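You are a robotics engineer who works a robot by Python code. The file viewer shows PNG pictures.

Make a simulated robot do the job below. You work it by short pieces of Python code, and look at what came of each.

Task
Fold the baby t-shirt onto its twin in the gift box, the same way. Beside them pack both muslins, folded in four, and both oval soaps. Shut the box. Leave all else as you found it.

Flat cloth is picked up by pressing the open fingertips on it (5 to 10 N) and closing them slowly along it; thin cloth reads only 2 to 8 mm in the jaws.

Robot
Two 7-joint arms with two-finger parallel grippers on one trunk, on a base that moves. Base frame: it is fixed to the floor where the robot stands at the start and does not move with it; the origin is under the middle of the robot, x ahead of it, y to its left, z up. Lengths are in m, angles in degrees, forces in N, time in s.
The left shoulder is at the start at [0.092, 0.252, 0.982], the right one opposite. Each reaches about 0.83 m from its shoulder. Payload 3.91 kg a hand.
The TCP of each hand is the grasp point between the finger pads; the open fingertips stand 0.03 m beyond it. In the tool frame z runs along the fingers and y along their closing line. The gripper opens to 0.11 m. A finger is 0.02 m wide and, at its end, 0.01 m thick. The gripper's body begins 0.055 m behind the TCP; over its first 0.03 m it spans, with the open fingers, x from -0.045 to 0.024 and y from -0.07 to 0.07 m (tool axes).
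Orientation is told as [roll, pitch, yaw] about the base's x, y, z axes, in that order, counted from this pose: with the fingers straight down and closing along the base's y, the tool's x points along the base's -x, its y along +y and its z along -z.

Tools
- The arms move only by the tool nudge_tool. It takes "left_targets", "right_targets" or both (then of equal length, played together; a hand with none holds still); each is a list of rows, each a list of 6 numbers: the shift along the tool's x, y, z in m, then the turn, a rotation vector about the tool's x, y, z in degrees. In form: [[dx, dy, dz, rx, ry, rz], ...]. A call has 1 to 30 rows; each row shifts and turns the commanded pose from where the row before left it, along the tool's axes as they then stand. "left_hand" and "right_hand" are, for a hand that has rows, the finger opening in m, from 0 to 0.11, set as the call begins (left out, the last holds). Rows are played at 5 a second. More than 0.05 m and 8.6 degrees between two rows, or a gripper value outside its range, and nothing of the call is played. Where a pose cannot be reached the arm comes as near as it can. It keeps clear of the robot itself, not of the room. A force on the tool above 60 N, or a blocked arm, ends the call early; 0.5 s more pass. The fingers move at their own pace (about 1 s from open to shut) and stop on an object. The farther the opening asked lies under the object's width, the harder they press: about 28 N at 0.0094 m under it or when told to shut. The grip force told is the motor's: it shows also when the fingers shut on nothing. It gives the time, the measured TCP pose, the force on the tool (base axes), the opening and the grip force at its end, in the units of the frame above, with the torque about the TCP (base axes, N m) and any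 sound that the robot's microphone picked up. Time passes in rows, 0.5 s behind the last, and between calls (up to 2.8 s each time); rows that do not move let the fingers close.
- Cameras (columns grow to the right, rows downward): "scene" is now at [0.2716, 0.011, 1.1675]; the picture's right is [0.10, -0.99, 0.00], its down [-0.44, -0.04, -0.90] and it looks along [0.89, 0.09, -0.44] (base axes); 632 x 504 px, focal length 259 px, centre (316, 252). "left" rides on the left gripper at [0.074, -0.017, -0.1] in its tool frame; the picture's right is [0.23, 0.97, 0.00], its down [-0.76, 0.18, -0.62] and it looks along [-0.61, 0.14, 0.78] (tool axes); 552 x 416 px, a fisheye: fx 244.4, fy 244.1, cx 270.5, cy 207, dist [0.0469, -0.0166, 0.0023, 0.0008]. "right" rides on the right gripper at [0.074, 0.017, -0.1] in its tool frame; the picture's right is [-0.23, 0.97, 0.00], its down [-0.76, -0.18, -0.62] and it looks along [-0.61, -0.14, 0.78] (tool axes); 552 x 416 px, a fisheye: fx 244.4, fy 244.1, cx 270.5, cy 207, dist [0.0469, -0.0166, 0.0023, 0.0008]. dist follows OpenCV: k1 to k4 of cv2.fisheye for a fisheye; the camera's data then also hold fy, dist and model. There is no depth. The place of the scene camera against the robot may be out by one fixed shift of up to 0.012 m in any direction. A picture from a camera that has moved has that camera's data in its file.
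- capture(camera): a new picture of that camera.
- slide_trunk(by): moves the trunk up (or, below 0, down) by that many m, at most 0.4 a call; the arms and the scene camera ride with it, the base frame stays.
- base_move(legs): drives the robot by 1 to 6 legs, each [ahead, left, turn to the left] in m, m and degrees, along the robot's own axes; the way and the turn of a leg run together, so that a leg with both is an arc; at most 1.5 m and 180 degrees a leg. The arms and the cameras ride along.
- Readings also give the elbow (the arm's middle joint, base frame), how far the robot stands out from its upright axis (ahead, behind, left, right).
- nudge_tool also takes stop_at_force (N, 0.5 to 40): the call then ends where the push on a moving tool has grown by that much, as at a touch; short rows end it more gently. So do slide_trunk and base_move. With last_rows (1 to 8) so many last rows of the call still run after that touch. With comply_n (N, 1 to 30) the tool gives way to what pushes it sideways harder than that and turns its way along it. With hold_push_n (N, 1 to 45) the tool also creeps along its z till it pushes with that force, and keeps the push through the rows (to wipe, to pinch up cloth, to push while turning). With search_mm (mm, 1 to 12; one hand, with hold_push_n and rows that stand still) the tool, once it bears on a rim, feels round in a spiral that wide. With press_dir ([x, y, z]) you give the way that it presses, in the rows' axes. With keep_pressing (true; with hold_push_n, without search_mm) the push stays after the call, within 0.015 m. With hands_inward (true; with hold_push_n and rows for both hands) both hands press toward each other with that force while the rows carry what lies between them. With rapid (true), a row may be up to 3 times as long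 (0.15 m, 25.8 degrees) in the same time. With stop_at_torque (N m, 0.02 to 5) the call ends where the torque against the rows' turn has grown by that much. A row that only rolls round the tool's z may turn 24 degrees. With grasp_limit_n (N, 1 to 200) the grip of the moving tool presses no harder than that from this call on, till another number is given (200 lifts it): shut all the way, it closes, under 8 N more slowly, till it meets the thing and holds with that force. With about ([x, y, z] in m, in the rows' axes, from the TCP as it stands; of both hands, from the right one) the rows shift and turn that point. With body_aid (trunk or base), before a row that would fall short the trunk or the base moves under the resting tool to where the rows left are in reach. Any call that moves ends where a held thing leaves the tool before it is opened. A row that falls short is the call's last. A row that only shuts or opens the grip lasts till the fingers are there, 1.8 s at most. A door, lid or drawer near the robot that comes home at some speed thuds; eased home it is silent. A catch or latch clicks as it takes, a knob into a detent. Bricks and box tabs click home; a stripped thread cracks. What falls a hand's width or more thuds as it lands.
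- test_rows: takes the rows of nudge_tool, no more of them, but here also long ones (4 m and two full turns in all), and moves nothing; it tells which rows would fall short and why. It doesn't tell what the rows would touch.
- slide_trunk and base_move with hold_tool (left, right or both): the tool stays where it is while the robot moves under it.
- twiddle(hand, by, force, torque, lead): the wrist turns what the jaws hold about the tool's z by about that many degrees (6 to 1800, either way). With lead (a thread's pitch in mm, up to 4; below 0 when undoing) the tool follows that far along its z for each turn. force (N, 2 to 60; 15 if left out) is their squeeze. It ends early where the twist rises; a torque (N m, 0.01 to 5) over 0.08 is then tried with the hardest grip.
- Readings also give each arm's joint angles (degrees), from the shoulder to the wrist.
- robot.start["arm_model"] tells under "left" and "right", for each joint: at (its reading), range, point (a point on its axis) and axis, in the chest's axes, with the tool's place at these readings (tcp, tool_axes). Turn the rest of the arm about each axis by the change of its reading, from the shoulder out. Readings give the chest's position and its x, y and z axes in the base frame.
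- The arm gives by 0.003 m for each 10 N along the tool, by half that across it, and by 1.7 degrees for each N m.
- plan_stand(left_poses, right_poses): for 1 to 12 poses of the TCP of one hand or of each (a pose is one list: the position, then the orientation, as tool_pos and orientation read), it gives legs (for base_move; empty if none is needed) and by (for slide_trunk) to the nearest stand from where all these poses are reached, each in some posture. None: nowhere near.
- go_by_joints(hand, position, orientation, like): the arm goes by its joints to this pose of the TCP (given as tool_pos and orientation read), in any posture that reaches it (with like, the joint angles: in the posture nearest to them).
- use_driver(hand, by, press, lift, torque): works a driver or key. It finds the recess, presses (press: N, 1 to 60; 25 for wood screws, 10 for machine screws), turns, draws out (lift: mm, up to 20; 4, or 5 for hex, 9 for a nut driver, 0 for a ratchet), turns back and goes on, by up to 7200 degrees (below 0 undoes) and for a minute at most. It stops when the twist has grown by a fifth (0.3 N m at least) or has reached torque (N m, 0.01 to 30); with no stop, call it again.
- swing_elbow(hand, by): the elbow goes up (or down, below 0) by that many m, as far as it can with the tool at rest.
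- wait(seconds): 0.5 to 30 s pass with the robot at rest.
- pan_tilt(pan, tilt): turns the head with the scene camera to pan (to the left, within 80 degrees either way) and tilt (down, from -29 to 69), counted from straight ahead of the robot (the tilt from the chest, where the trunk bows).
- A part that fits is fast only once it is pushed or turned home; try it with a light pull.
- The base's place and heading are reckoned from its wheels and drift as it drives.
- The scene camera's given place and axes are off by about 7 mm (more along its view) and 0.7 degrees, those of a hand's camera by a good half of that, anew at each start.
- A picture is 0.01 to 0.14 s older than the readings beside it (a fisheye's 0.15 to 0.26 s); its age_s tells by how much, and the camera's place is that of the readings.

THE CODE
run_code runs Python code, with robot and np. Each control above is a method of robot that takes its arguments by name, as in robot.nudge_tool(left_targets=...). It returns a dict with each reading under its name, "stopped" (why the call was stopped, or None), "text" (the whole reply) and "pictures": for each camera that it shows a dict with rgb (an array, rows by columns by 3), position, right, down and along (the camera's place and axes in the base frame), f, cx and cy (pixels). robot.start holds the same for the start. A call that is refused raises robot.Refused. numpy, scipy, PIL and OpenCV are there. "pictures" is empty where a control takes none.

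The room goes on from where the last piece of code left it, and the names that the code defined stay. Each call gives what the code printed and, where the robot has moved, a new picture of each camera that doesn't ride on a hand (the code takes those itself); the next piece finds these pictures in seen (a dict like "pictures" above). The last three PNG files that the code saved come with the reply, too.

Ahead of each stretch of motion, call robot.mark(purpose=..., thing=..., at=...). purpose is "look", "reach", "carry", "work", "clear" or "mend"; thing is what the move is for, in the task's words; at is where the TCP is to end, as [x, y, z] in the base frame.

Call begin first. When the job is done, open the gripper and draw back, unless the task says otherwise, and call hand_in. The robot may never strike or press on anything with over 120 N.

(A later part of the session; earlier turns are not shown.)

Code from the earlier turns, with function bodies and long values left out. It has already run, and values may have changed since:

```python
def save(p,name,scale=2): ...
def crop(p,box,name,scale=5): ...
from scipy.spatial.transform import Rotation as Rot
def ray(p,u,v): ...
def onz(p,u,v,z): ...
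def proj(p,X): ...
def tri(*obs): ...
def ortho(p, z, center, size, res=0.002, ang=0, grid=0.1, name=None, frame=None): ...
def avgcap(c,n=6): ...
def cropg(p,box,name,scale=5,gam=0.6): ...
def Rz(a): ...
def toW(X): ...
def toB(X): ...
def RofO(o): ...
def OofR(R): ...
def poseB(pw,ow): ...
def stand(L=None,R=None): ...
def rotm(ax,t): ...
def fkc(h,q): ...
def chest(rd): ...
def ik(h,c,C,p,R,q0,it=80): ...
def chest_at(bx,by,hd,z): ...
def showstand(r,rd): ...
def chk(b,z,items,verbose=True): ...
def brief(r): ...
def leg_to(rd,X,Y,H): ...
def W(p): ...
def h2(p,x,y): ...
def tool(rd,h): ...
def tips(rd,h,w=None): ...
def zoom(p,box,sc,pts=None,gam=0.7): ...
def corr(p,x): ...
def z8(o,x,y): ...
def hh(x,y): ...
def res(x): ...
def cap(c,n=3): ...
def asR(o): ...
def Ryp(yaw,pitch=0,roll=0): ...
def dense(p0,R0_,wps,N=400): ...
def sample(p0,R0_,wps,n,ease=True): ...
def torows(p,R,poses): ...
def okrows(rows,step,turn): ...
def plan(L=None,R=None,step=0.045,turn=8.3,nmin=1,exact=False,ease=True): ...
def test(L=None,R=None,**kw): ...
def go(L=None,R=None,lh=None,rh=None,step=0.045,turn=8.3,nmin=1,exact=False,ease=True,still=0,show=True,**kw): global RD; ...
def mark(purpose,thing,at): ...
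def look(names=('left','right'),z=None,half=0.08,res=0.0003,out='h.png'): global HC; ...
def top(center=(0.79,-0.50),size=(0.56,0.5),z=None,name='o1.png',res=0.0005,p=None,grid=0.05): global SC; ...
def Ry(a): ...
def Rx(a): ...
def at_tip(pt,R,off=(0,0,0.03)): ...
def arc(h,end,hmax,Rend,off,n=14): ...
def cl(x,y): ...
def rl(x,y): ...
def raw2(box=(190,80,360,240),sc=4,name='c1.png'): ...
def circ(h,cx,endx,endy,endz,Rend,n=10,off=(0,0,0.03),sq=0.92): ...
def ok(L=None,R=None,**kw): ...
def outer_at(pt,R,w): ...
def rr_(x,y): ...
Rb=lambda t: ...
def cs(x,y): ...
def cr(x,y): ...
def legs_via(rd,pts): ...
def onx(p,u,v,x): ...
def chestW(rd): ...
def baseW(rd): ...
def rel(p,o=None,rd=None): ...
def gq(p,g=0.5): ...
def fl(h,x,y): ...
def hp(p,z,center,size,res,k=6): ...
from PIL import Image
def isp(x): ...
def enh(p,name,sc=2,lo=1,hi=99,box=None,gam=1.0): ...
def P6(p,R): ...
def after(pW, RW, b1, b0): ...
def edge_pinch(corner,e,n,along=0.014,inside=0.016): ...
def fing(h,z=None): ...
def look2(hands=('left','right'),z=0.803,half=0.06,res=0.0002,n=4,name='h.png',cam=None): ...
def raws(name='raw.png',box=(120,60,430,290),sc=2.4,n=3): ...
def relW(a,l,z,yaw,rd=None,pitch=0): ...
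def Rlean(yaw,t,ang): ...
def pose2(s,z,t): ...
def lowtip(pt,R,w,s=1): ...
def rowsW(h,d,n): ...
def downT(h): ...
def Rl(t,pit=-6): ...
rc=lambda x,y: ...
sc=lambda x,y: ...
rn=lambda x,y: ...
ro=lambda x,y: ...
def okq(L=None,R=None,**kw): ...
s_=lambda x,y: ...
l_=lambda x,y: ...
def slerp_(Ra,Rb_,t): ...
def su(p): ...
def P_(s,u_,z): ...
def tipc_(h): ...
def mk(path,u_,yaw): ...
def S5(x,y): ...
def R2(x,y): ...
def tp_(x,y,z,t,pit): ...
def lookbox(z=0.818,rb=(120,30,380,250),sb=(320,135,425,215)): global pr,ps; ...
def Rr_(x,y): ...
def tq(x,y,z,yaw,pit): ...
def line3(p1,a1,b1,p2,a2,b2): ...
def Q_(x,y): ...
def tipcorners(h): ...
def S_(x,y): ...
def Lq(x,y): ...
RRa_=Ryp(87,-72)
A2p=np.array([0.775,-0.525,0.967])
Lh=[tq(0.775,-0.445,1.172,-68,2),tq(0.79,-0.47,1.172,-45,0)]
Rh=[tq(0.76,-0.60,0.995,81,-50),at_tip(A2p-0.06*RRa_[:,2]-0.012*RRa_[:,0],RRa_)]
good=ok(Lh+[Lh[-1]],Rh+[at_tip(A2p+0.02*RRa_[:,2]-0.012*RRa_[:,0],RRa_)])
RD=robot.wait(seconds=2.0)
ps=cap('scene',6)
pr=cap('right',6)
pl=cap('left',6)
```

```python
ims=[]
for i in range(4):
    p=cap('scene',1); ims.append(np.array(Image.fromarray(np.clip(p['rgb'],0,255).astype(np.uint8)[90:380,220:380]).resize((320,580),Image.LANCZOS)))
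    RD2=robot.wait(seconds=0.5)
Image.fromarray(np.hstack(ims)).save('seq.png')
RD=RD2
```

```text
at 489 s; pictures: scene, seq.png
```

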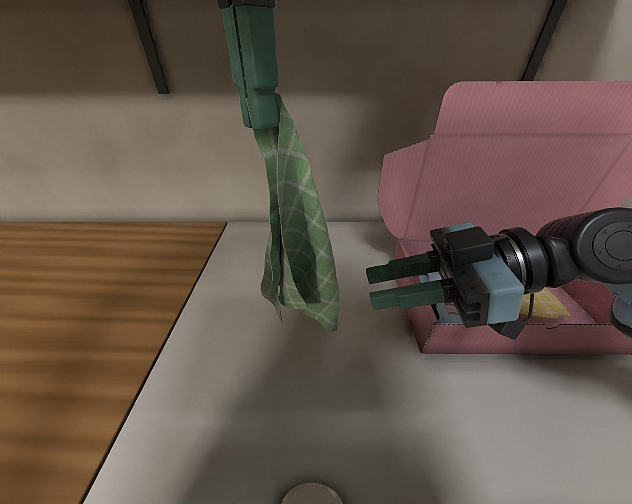

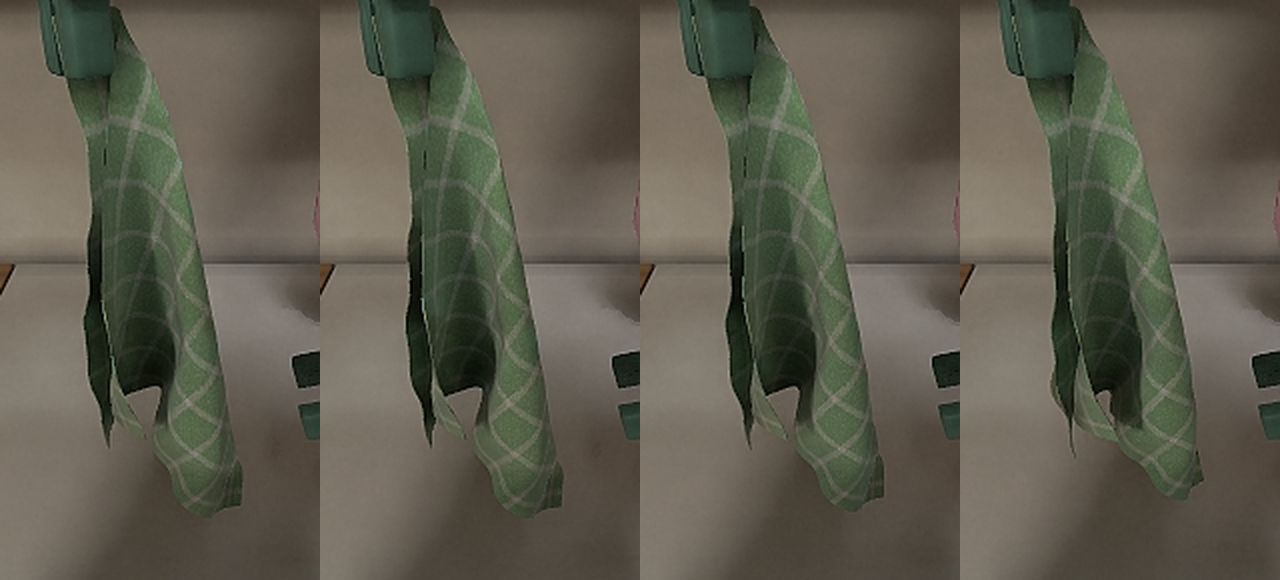

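```python
ims=[]
for i in range(8):
    RD=robot.wait(seconds=1.2)
    p=cap('scene',1); ims.append(np.array(Image.fromarray(np.clip(p['rgb'],0,255).astype(np.uint8)[90:380,235:365]).resize((195,435),Image.LANCZOS)))
Image.fromarray(np.hstack(ims)).save('seq.png')
```

```text
at 501 s; pictures: scene, seq.png
```

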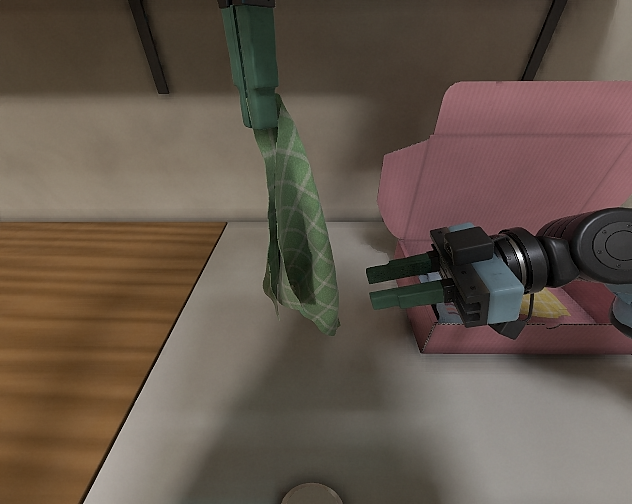

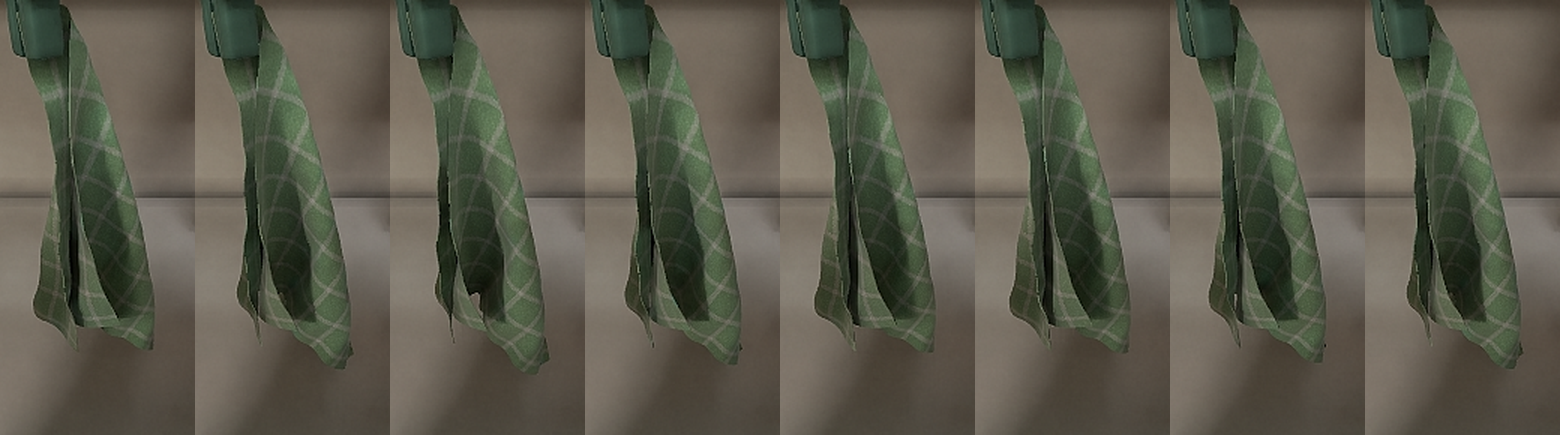

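```python
RD=robot.wait(seconds=14)
ims=[]
for i in range(5):
    RD=robot.wait(seconds=1.0)
    p=cap('scene',1); ims.append(np.array(Image.fromarray(np.clip(p['rgb'],0,255).astype(np.uint8)[220:350,250:350]).resize((300,390),Image.LANCZOS)))
Image.fromarray(np.hstack(ims)).save('seq.png')
ps=cap('scene',3); pr=cap('right',3); pl=cap('left',3)
enh(ps,'s.png',sc=7,box=(245,210,400,350),gam=0.7)
enh(pr,'r.png',sc=4.5,box=(160,40,400,270),gam=0.8)
```

```text
at 520 s; pictures: scene, seq.png, s.png, r.png
```

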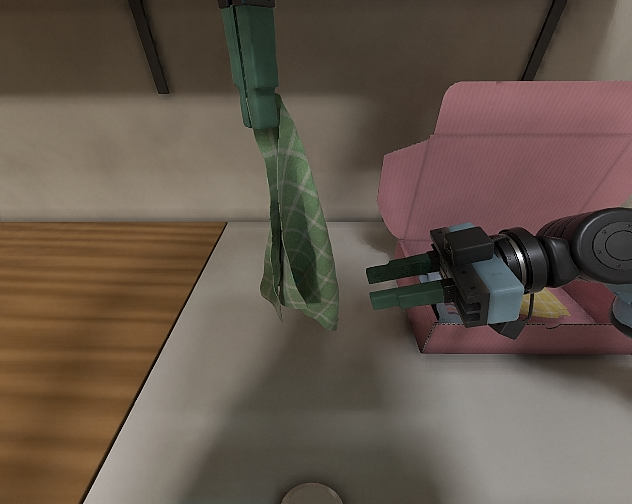

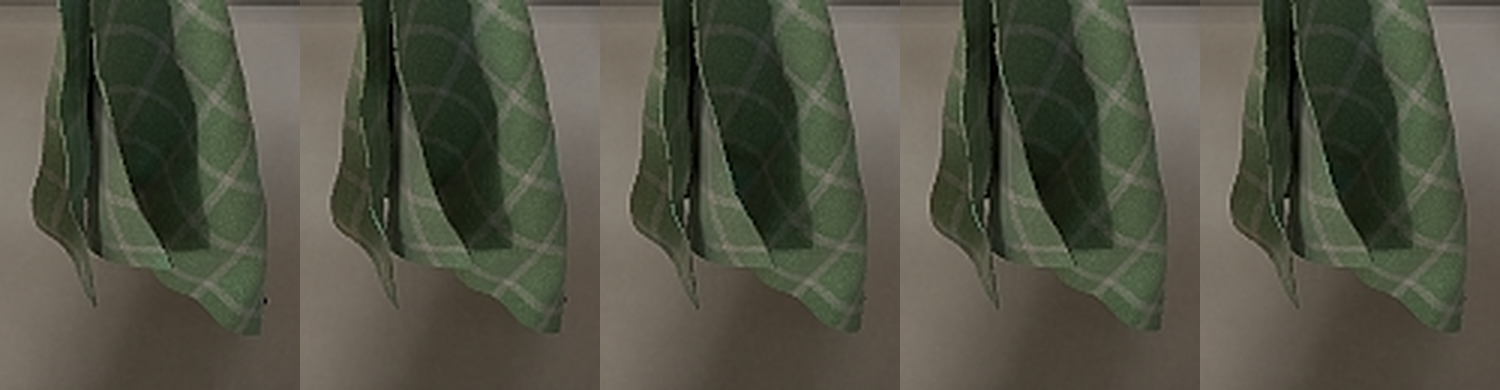

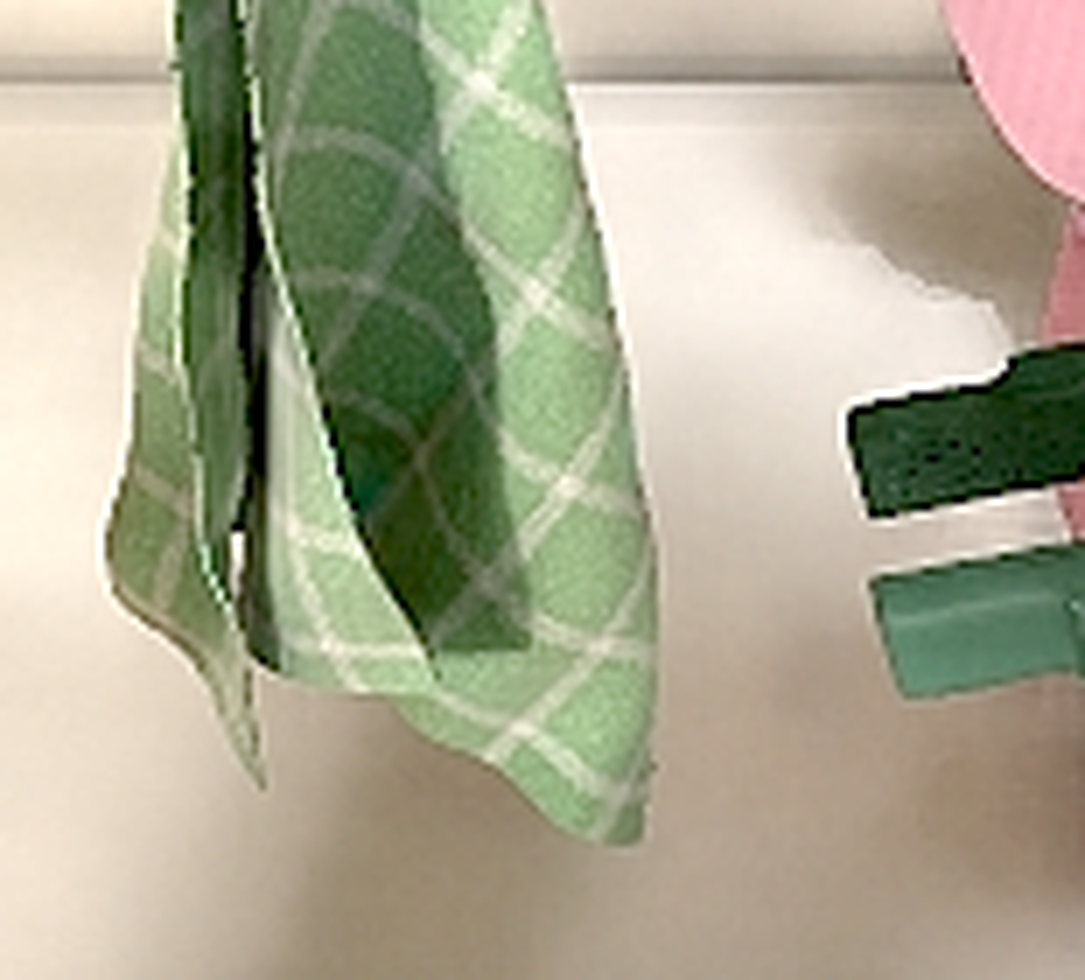

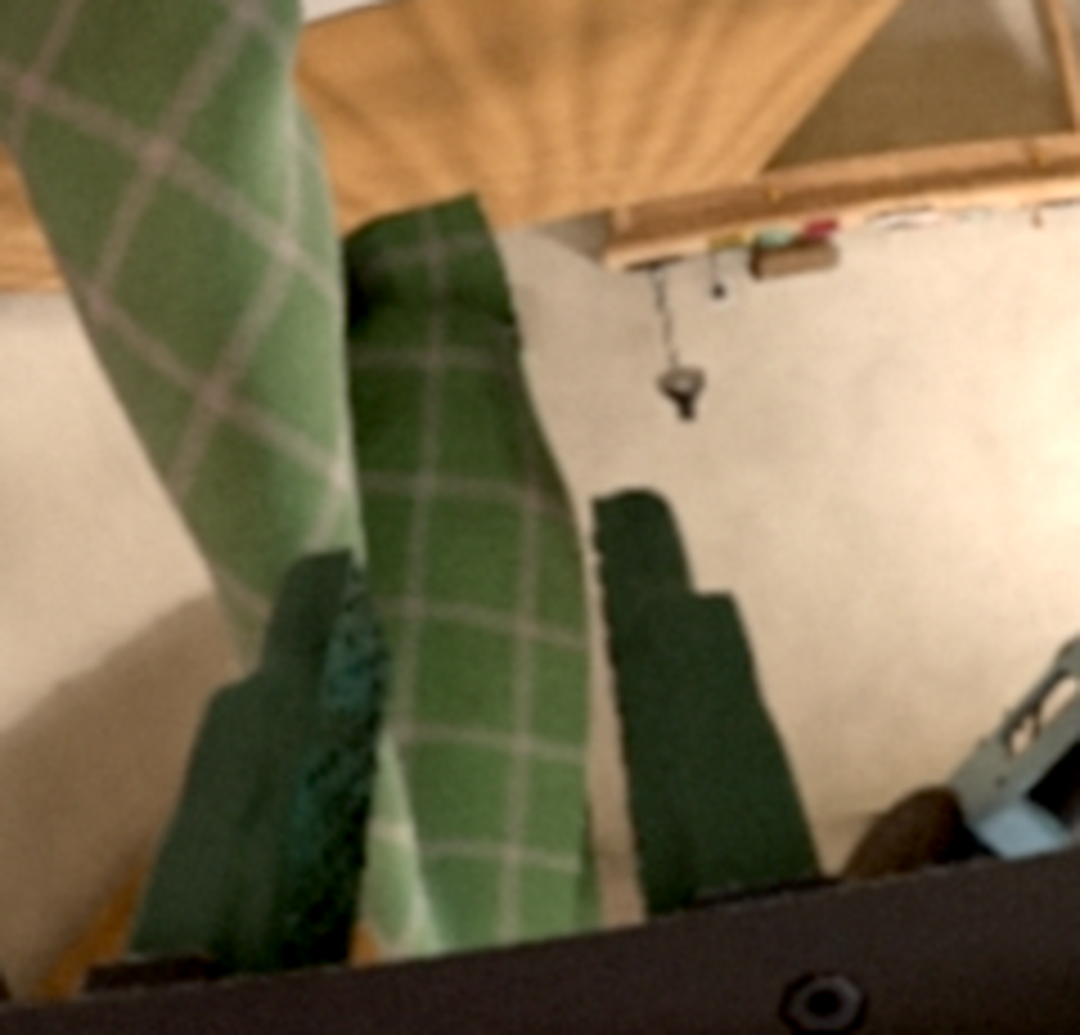

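```python
pr=cap('right',10); pl=cap('left',8); ps=cap('scene',6)
a=pr['rgb'].astype(float)[75:185,225:305]
g=np.clip((a-np.percentile(a,1))/(np.percentile(a,55)-np.percentile(a,1)),0,1)**0.8*255
Image.fromarray(g.astype(np.uint8)).resize((800,1100),Image.BICUBIC).save('r.png')
enh(pl,'l.png',sc=8,box=(200,65,330,190),gam=0.8)
def S_(x,y): return (245+x/7,210+y/7)
X,e=tri((ps,*S_(440,682)),(pr,275.1,114.4)); print(X,e,(np.array(proj(pl,X))-[200,65])*8)
```

```text
[ 0.7682 -0.5055  0.9639] [0.0007, 0.0007] [287.0504 230.8845]
at 520 s; pictures: r.png, l.png
```

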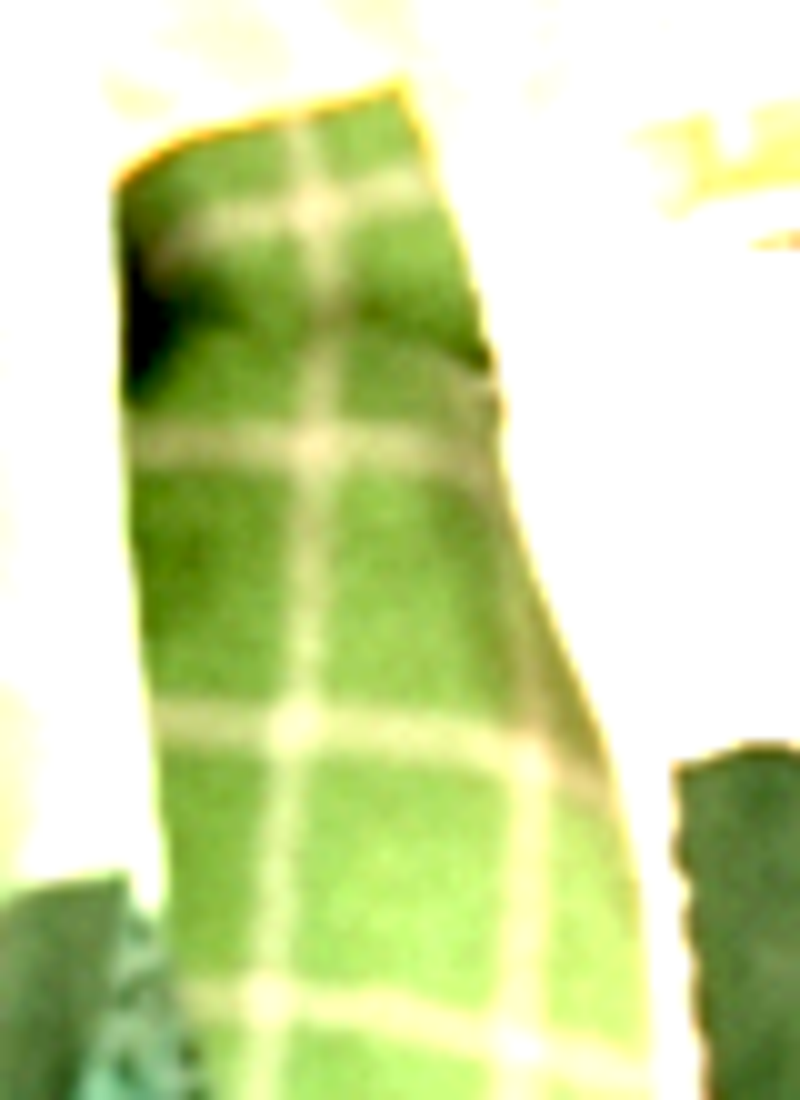

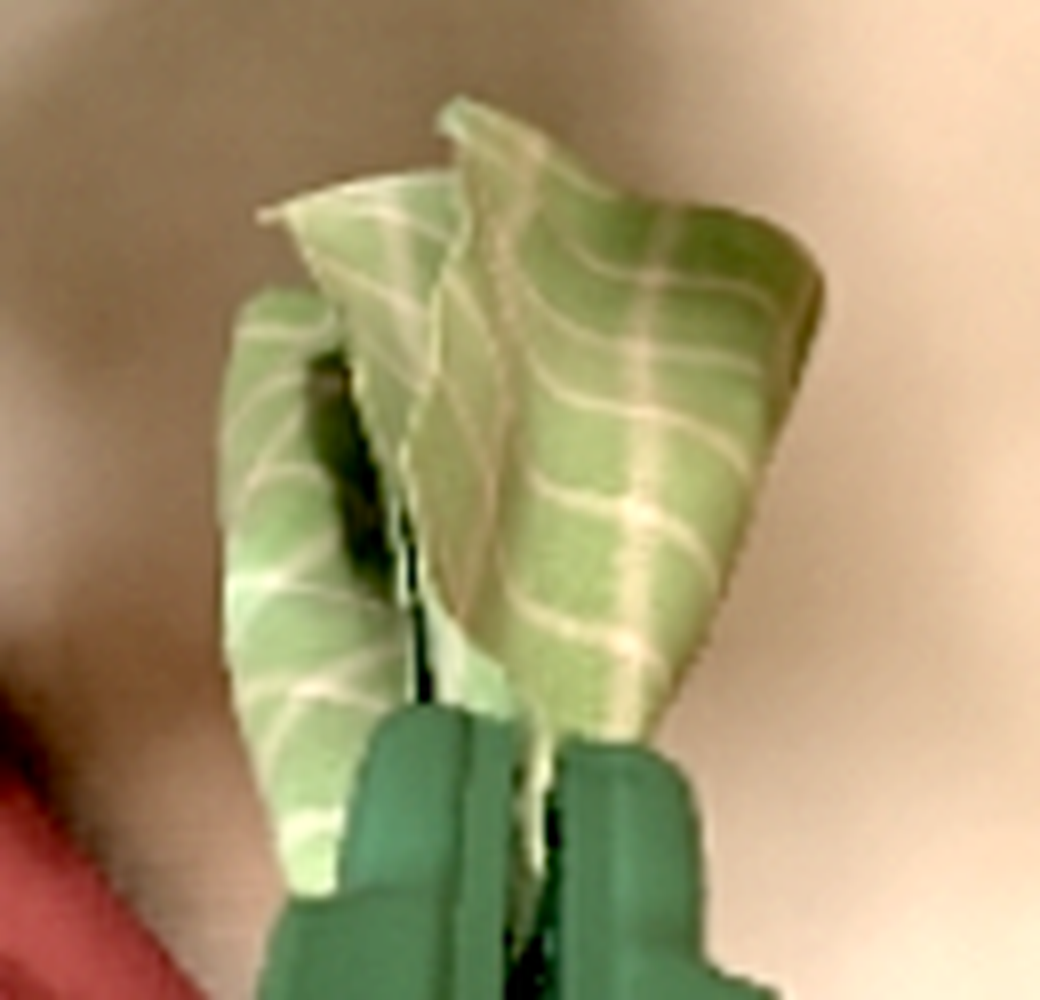

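```python
def Q_(x,y): return (225+x/10,75+y/10)
pR,RRn=tool(RD,'right'); tR=tipc_('right')
pts_={'A2':(S_(440,682),Q_(497,388)),'k8 edge':(S_(420,648),Q_(503,480)),'k7 edge':(S_(362,547),Q_(610,797)),'l1k8':(S_(335,650),Q_(478,458)),'l1k7':(S_(300,535),Q_(527,765)),'l1 side':(S_(358,692),Q_(445,358))}
XX={}
for k,(a,b) in pts_.items():
    X,e=tri((ps,*a),(pr,*b)); XX[k]=X; print(k,X,np.round(e,4),RRn.T@(X-tR))
for k,X in tipcorners('right').items():
    print(k,np.round((np.array(proj(ps,X))-[245,210])*7),np.round((np.array(proj(pr,X))-[160,40])*4.5))
```

```text
A2 [ 0.7686 -0.5054  0.9634] [0.0006 0.0006] [0.0091 0.0089 0.0793]
k8 edge [ 0.77   -0.5021  0.9713] [0.0008 0.0008] [0.0005 0.0077 0.0801]
k7 edge [ 0.7665 -0.4937  1.002 ] [0.0017 0.0017] [-0.0312  0.0117  0.0783]
l1k8 [ 0.7731 -0.4866  0.9685] [0.0016 0.0016] [-0.0017  0.0055  0.0959]
l1k7 [ 0.7743 -0.4826  0.9983] [0.0026 0.0026] [-0.0313  0.0045  0.0904]
l1 side [ 0.773  -0.4902  0.9581] [0.0024 0.0024] [0.0093 0.0053 0.0957]
(-1, -1, 0) [842. 430.] [388. 652.]
(-1, -1, 0.008) [838. 399.] [335. 662.]
(-1, 1, 0) [863. 501.] [352. 543.]
(-1, 1, 0.008) [858. 470.] [296. 555.]
(1, -1, 0) [860. 556.] [598. 612.]
(1, -1, 0.008) [865. 593.] [655. 602.]
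(1, 1, 0) [881. 628.] [574. 497.]
(1, 1, 0.008) [887. 665.] [635. 486.]
at 520 s; pictures: none, as the robot has not moved
```

```python
Rg_=RRn@Rot.from_rotvec([8,0,0],degrees=True).as_matrix()
tgt=tR+RRn@np.array([-0.002,0.007,0.098]); mid=tR+RRn@np.array([-0.002,0.011,0.06])
Rg2=[at_tip(mid,Rg_),at_tip(tgt,Rg_)]
print(ok(None,Rg2))
mark('mend','green muslin',Rg2[-1][0])
RD=go(None,Rg2,rh=0.024,step=0.022)
pr=cap('right',2); enh(pr,'r.png',sc=4.5,box=(160,40,400,270),gam=0.7)
ps=cap('scene',2); enh(ps,'s.png',sc=7,box=(245,210,400,350),gam=0.7)
```

```text
True
l W[ 0.7907 -0.4698  1.2026] o[  0.1   0.1 -45.1] F[ 0.1  0.2 -0.4] w 0.0017 f 16.6
r W[ 0.7651 -0.5121  0.9781] o[ -8.7 -72.1  87.6] F[-0.9  0.2 -0.2] w 0.0241 f 0.0
t 521.5 base W[ 0.3123 -0.5166] -0.4 chest z 1.056 stopped: None
right joints allow a turn about the tool's z of: [180.0, -360.0]
at 522 s; pictures: scene, r.png, s.png
```

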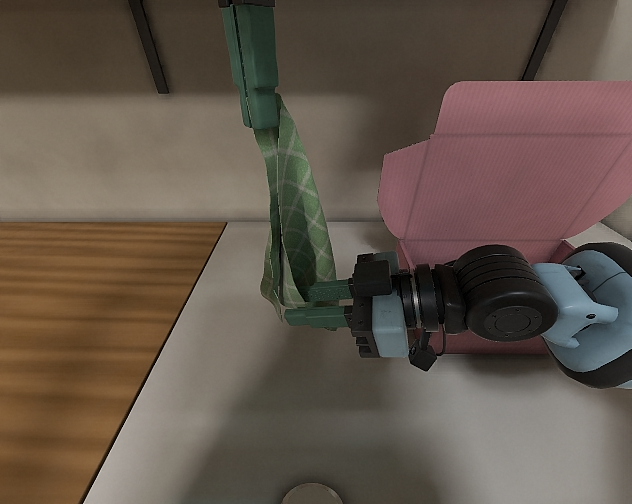

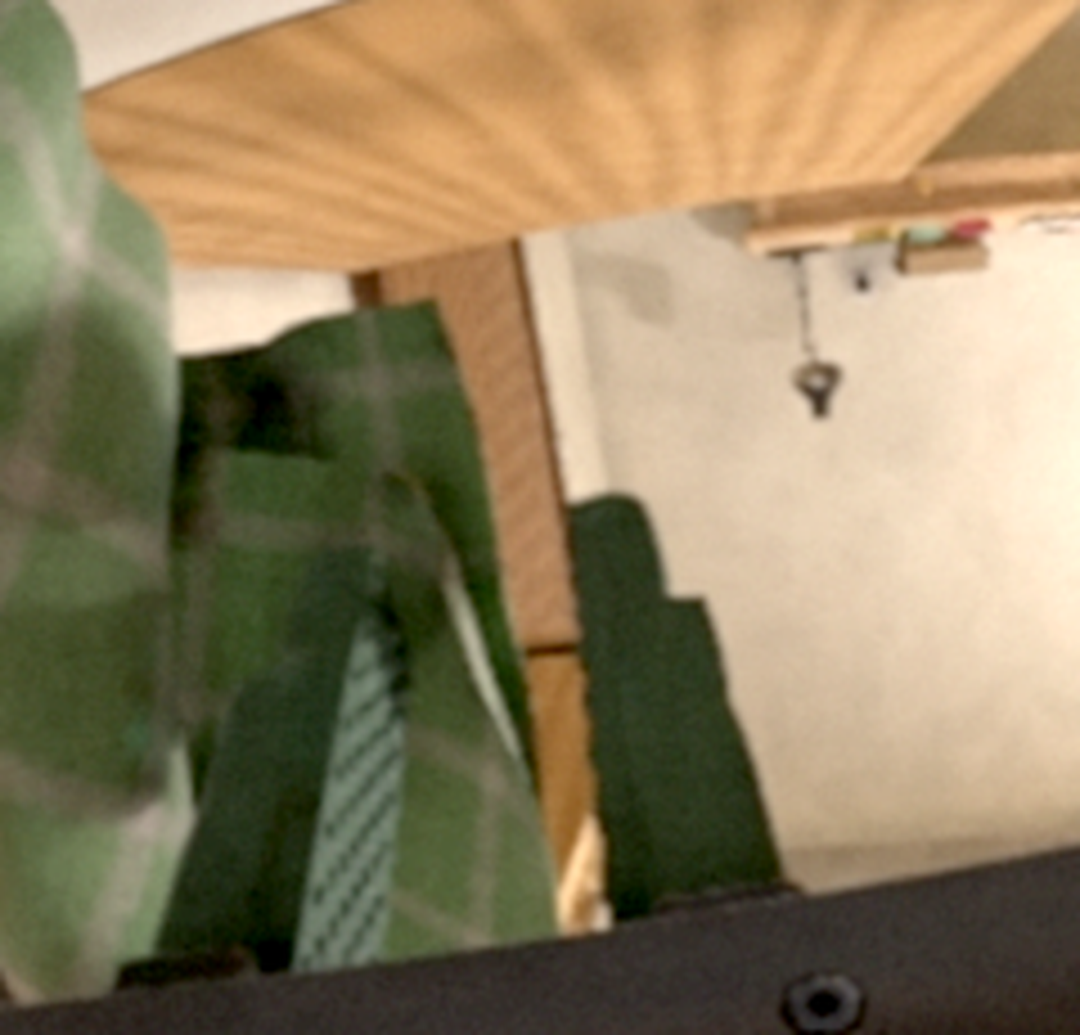

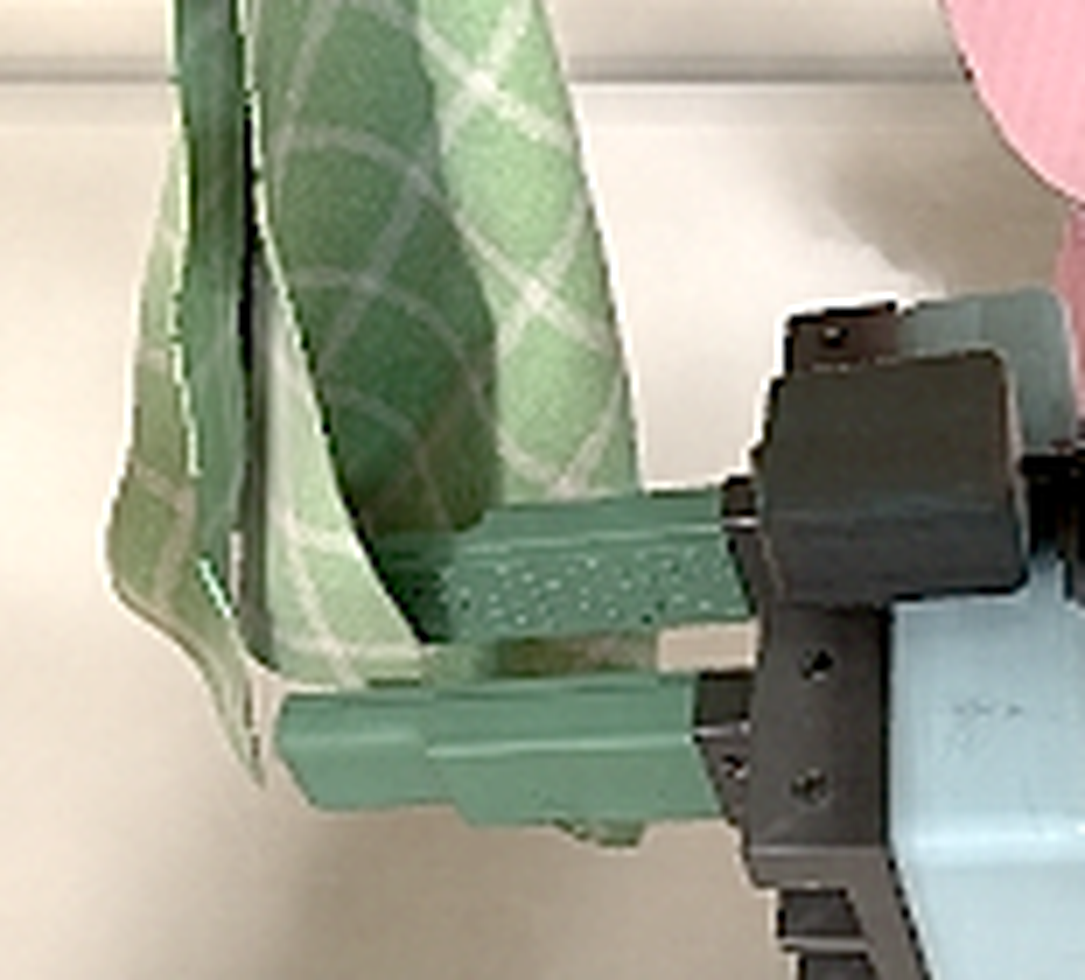

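```python
RD=robot.nudge_tool(right_targets=[[0.001,0,-0.003,0,0,0]]+[[0]*6]*3,right_hand=0.0,grasp_limit_n=20); brief(RD)
pr=cap('right',2); enh(pr,'r.png',sc=4.5,box=(160,40,400,270),gam=0.7)
ps=cap('scene',2); enh(ps,'s.png',sc=7,box=(245,210,400,350),gam=0.7)
print(tipc_('left'),tipc_('right'))
```

```text
l W[ 0.7907 -0.4698  1.2026] o[  0.1   0.1 -45. ] F[ 0.1  0.3 -0.3] w 0.0017 f 17.6
r W[ 0.7648 -0.5151  0.9781] o[ -8.7 -72.1  87.6] F[-0.2  0.3  0.1] w 0.0017 f 27.8
t 522.4 base W[ 0.3123 -0.5166] -0.4 chest z 1.056 stopped: None
right joints allow a turn about the tool's z of: [180.0, -170.0]
[ 0.7907 -0.4698  1.1726] [ 0.7705 -0.4871  0.969 ]
at 523 s; pictures: scene, r.png, s.png
```

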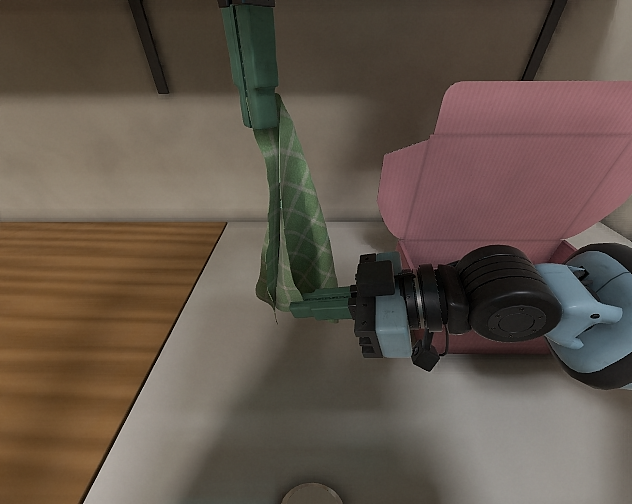

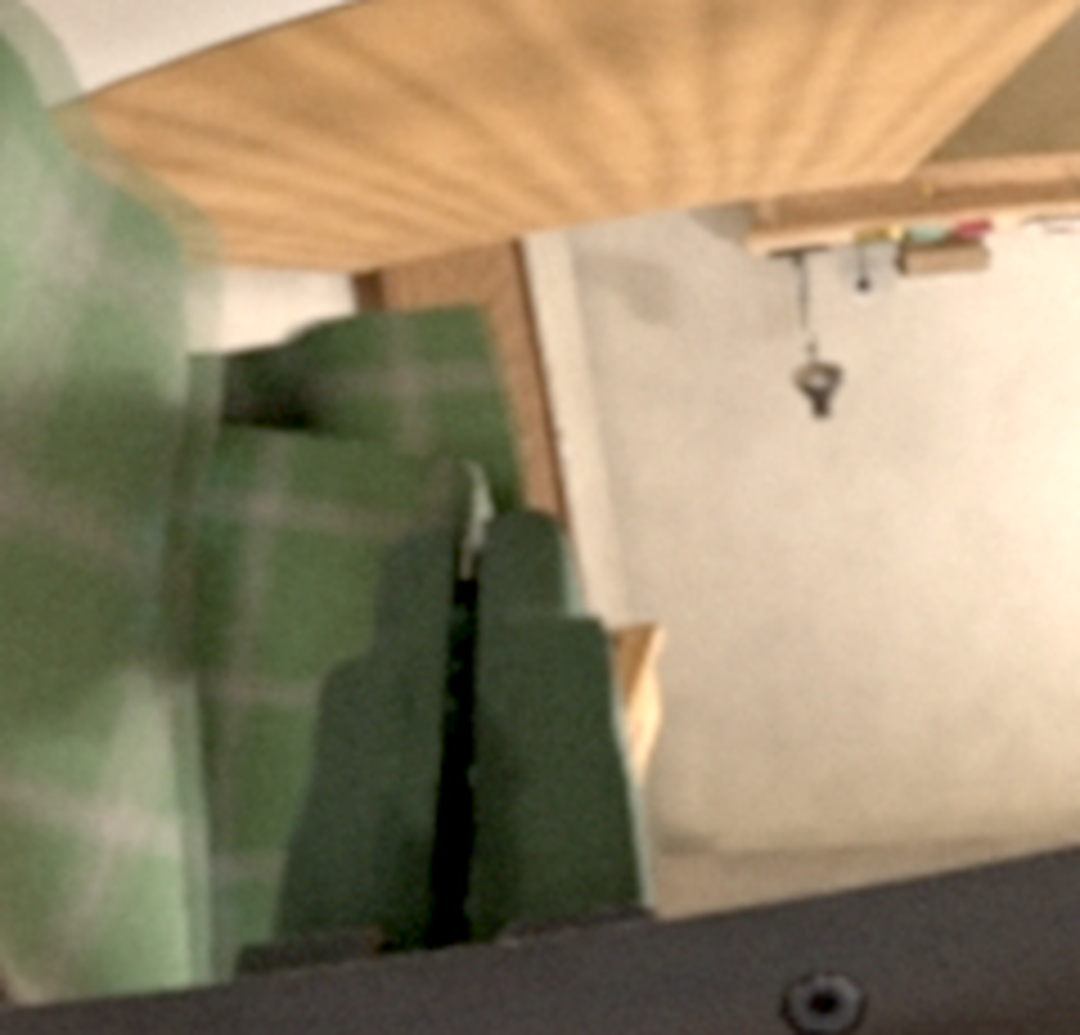

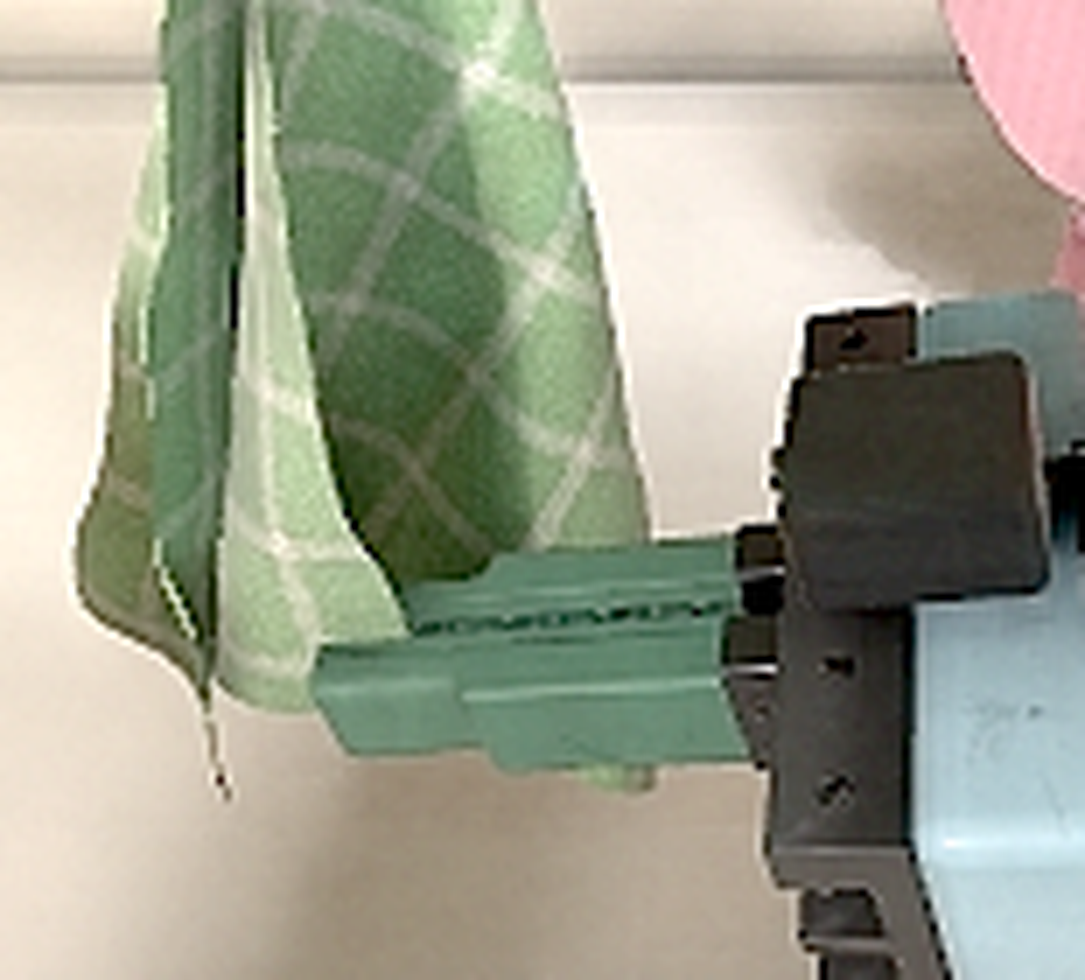

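```python
Lh=[tq(0.785,-0.425,1.165,-60,0),tq(0.765,-0.365,1.125,-78,0),tq(0.745,-0.326,1.075,-90,-4)]
Rh=[tq(0.765,-0.52,0.99,88,-55),tq(0.755,-0.555,1.035,89,-28),tq(0.745,-0.560,1.075,90,-4)]
for a,b in zip(Lh,Rh): print(np.linalg.norm((a[0]+a[1][:,2]*0.03)-(b[0]+b[1][:,2]*0.03)))
good=ok(Lh,Rh); print(good)
if good:
    mark('mend','green muslin',Rh[-1][0])
    RD=go(Lh,Rh,step=0.016,turn=5)
    RD=robot.wait(seconds=2)
    ps=cap('scene',2); enh(ps,'s.png',sc=2,gam=0.7)
    raws()
```

```text
0.20012496096189505
0.21047565179849198
0.23400000000000004
True
l W[ 0.7447 -0.3235  1.1053] o[ -0.1  -4.1 -90.1] F[ 0.2  0.1 -0.1] w 0.0017 f 16.8
r W[ 0.7446 -0.5622  1.1053] o[ 0.2 -3.9 90. ] F[-0.2 -0.1 -0.5] w 0.0017 f 16.3
t 527.3 base W[ 0.3122 -0.5165] -0.4 chest z 1.056 stopped: None
left joints allow a turn about the tool's z of: [150.0, -200.0]
right joints allow a turn about the tool's z of: [190.0, -170.0]
at 529 s; pictures: scene, s.png, raw.png
```

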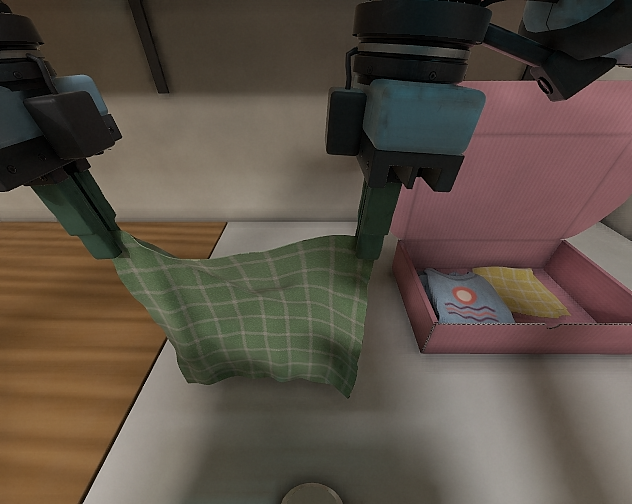

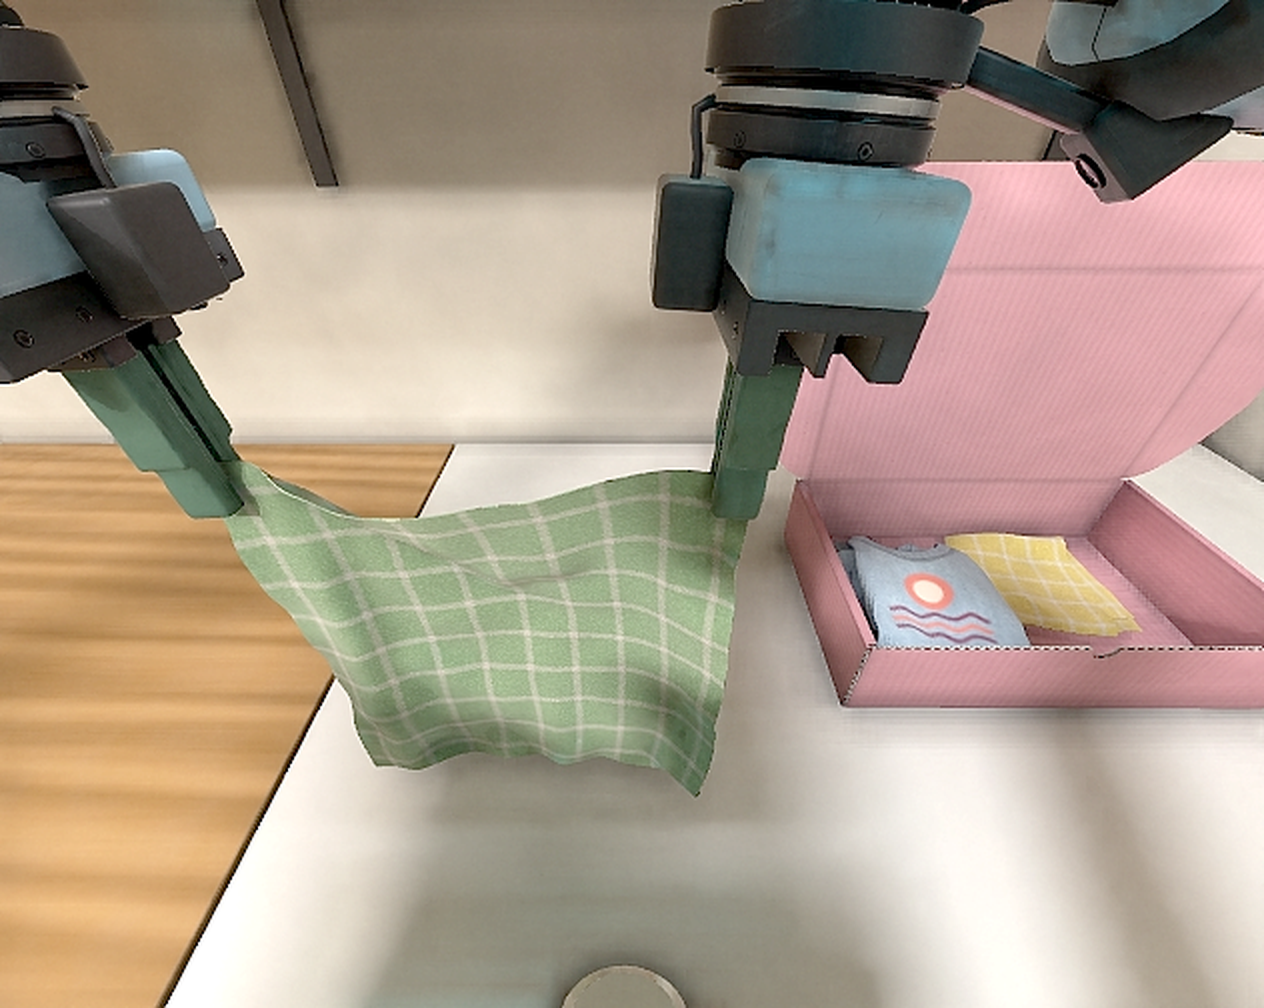

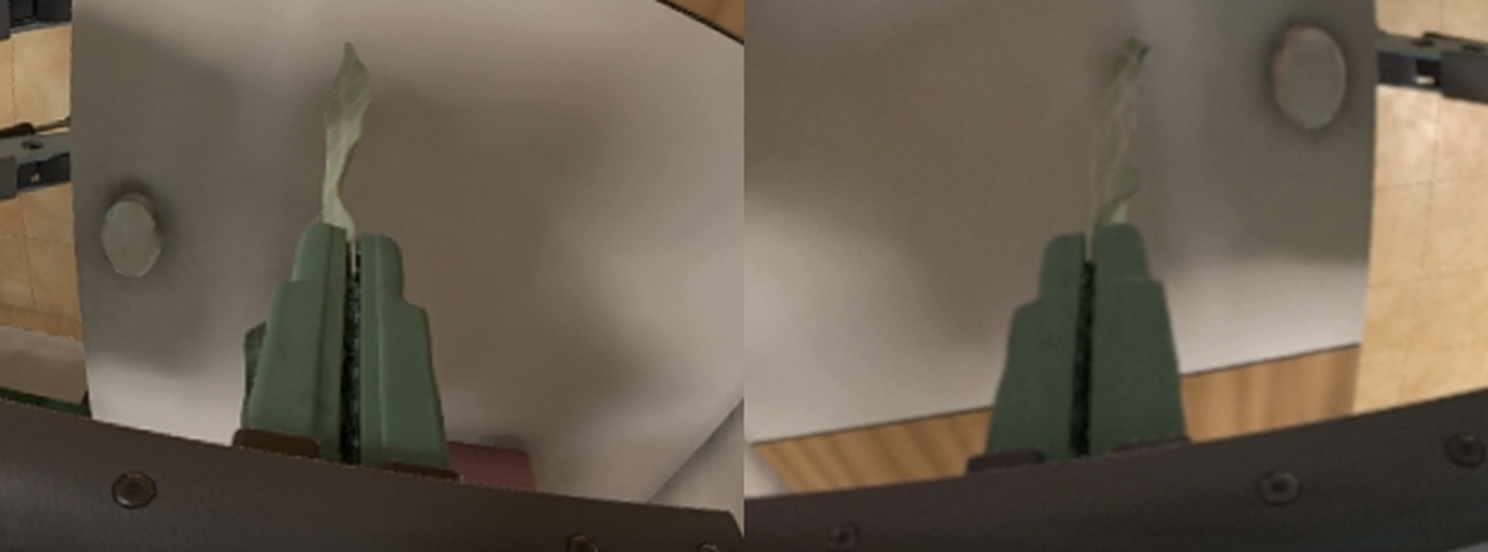

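```python
def both(pts,yl=-0.323,yr=-0.563):
    Ls=[at_tip(np.array([x,yl,z]),Rlean(-90,t,0)) for x,z,t in pts]
    Rs=[at_tip(np.array([x,yr,z]),Rlean(90,t,0)) for x,z,t in pts]
    return Ls,Rs
Ls,Rs=both([(0.768,1.045,3),(0.825,1.0,6),(0.88,0.945,8),(0.925,0.897,8)])
good=ok(Ls,Rs); print(good)
if good:
    mark('work','green muslin',Rs[-1][0])
    RD=go(Ls,Rs,step=0.022)
    ps=cap('scene',2); enh(ps,'s.png',sc=4,box=(170,200,420,400),gam=0.7)
    o=ortho(ps,0.804,(0.84,-0.45),(0.36,0.24),res=0.0003,grid=0.02,name='o.png')
```

```text
True
l W[ 0.9211 -0.3236  0.9267] o[  8.2   0.  -89.8] F[-0.2 -0.1  0.2] w 0.0017 f 16.4
r W[ 0.9214 -0.5626  0.9265] o[-8.   0.2 90.1] F[-0.4  0.5 -0.4] w 0.0017 f 16.8
t 532.9 base W[ 0.3123 -0.5166] -0.4 chest z 1.056 stopped: None
left joints allow a turn about the tool's z of: [130.0, -210.0]
right joints allow a turn about the tool's z of: [200.0, -140.0]
at 533 s; pictures: scene, s.png, o.png
```

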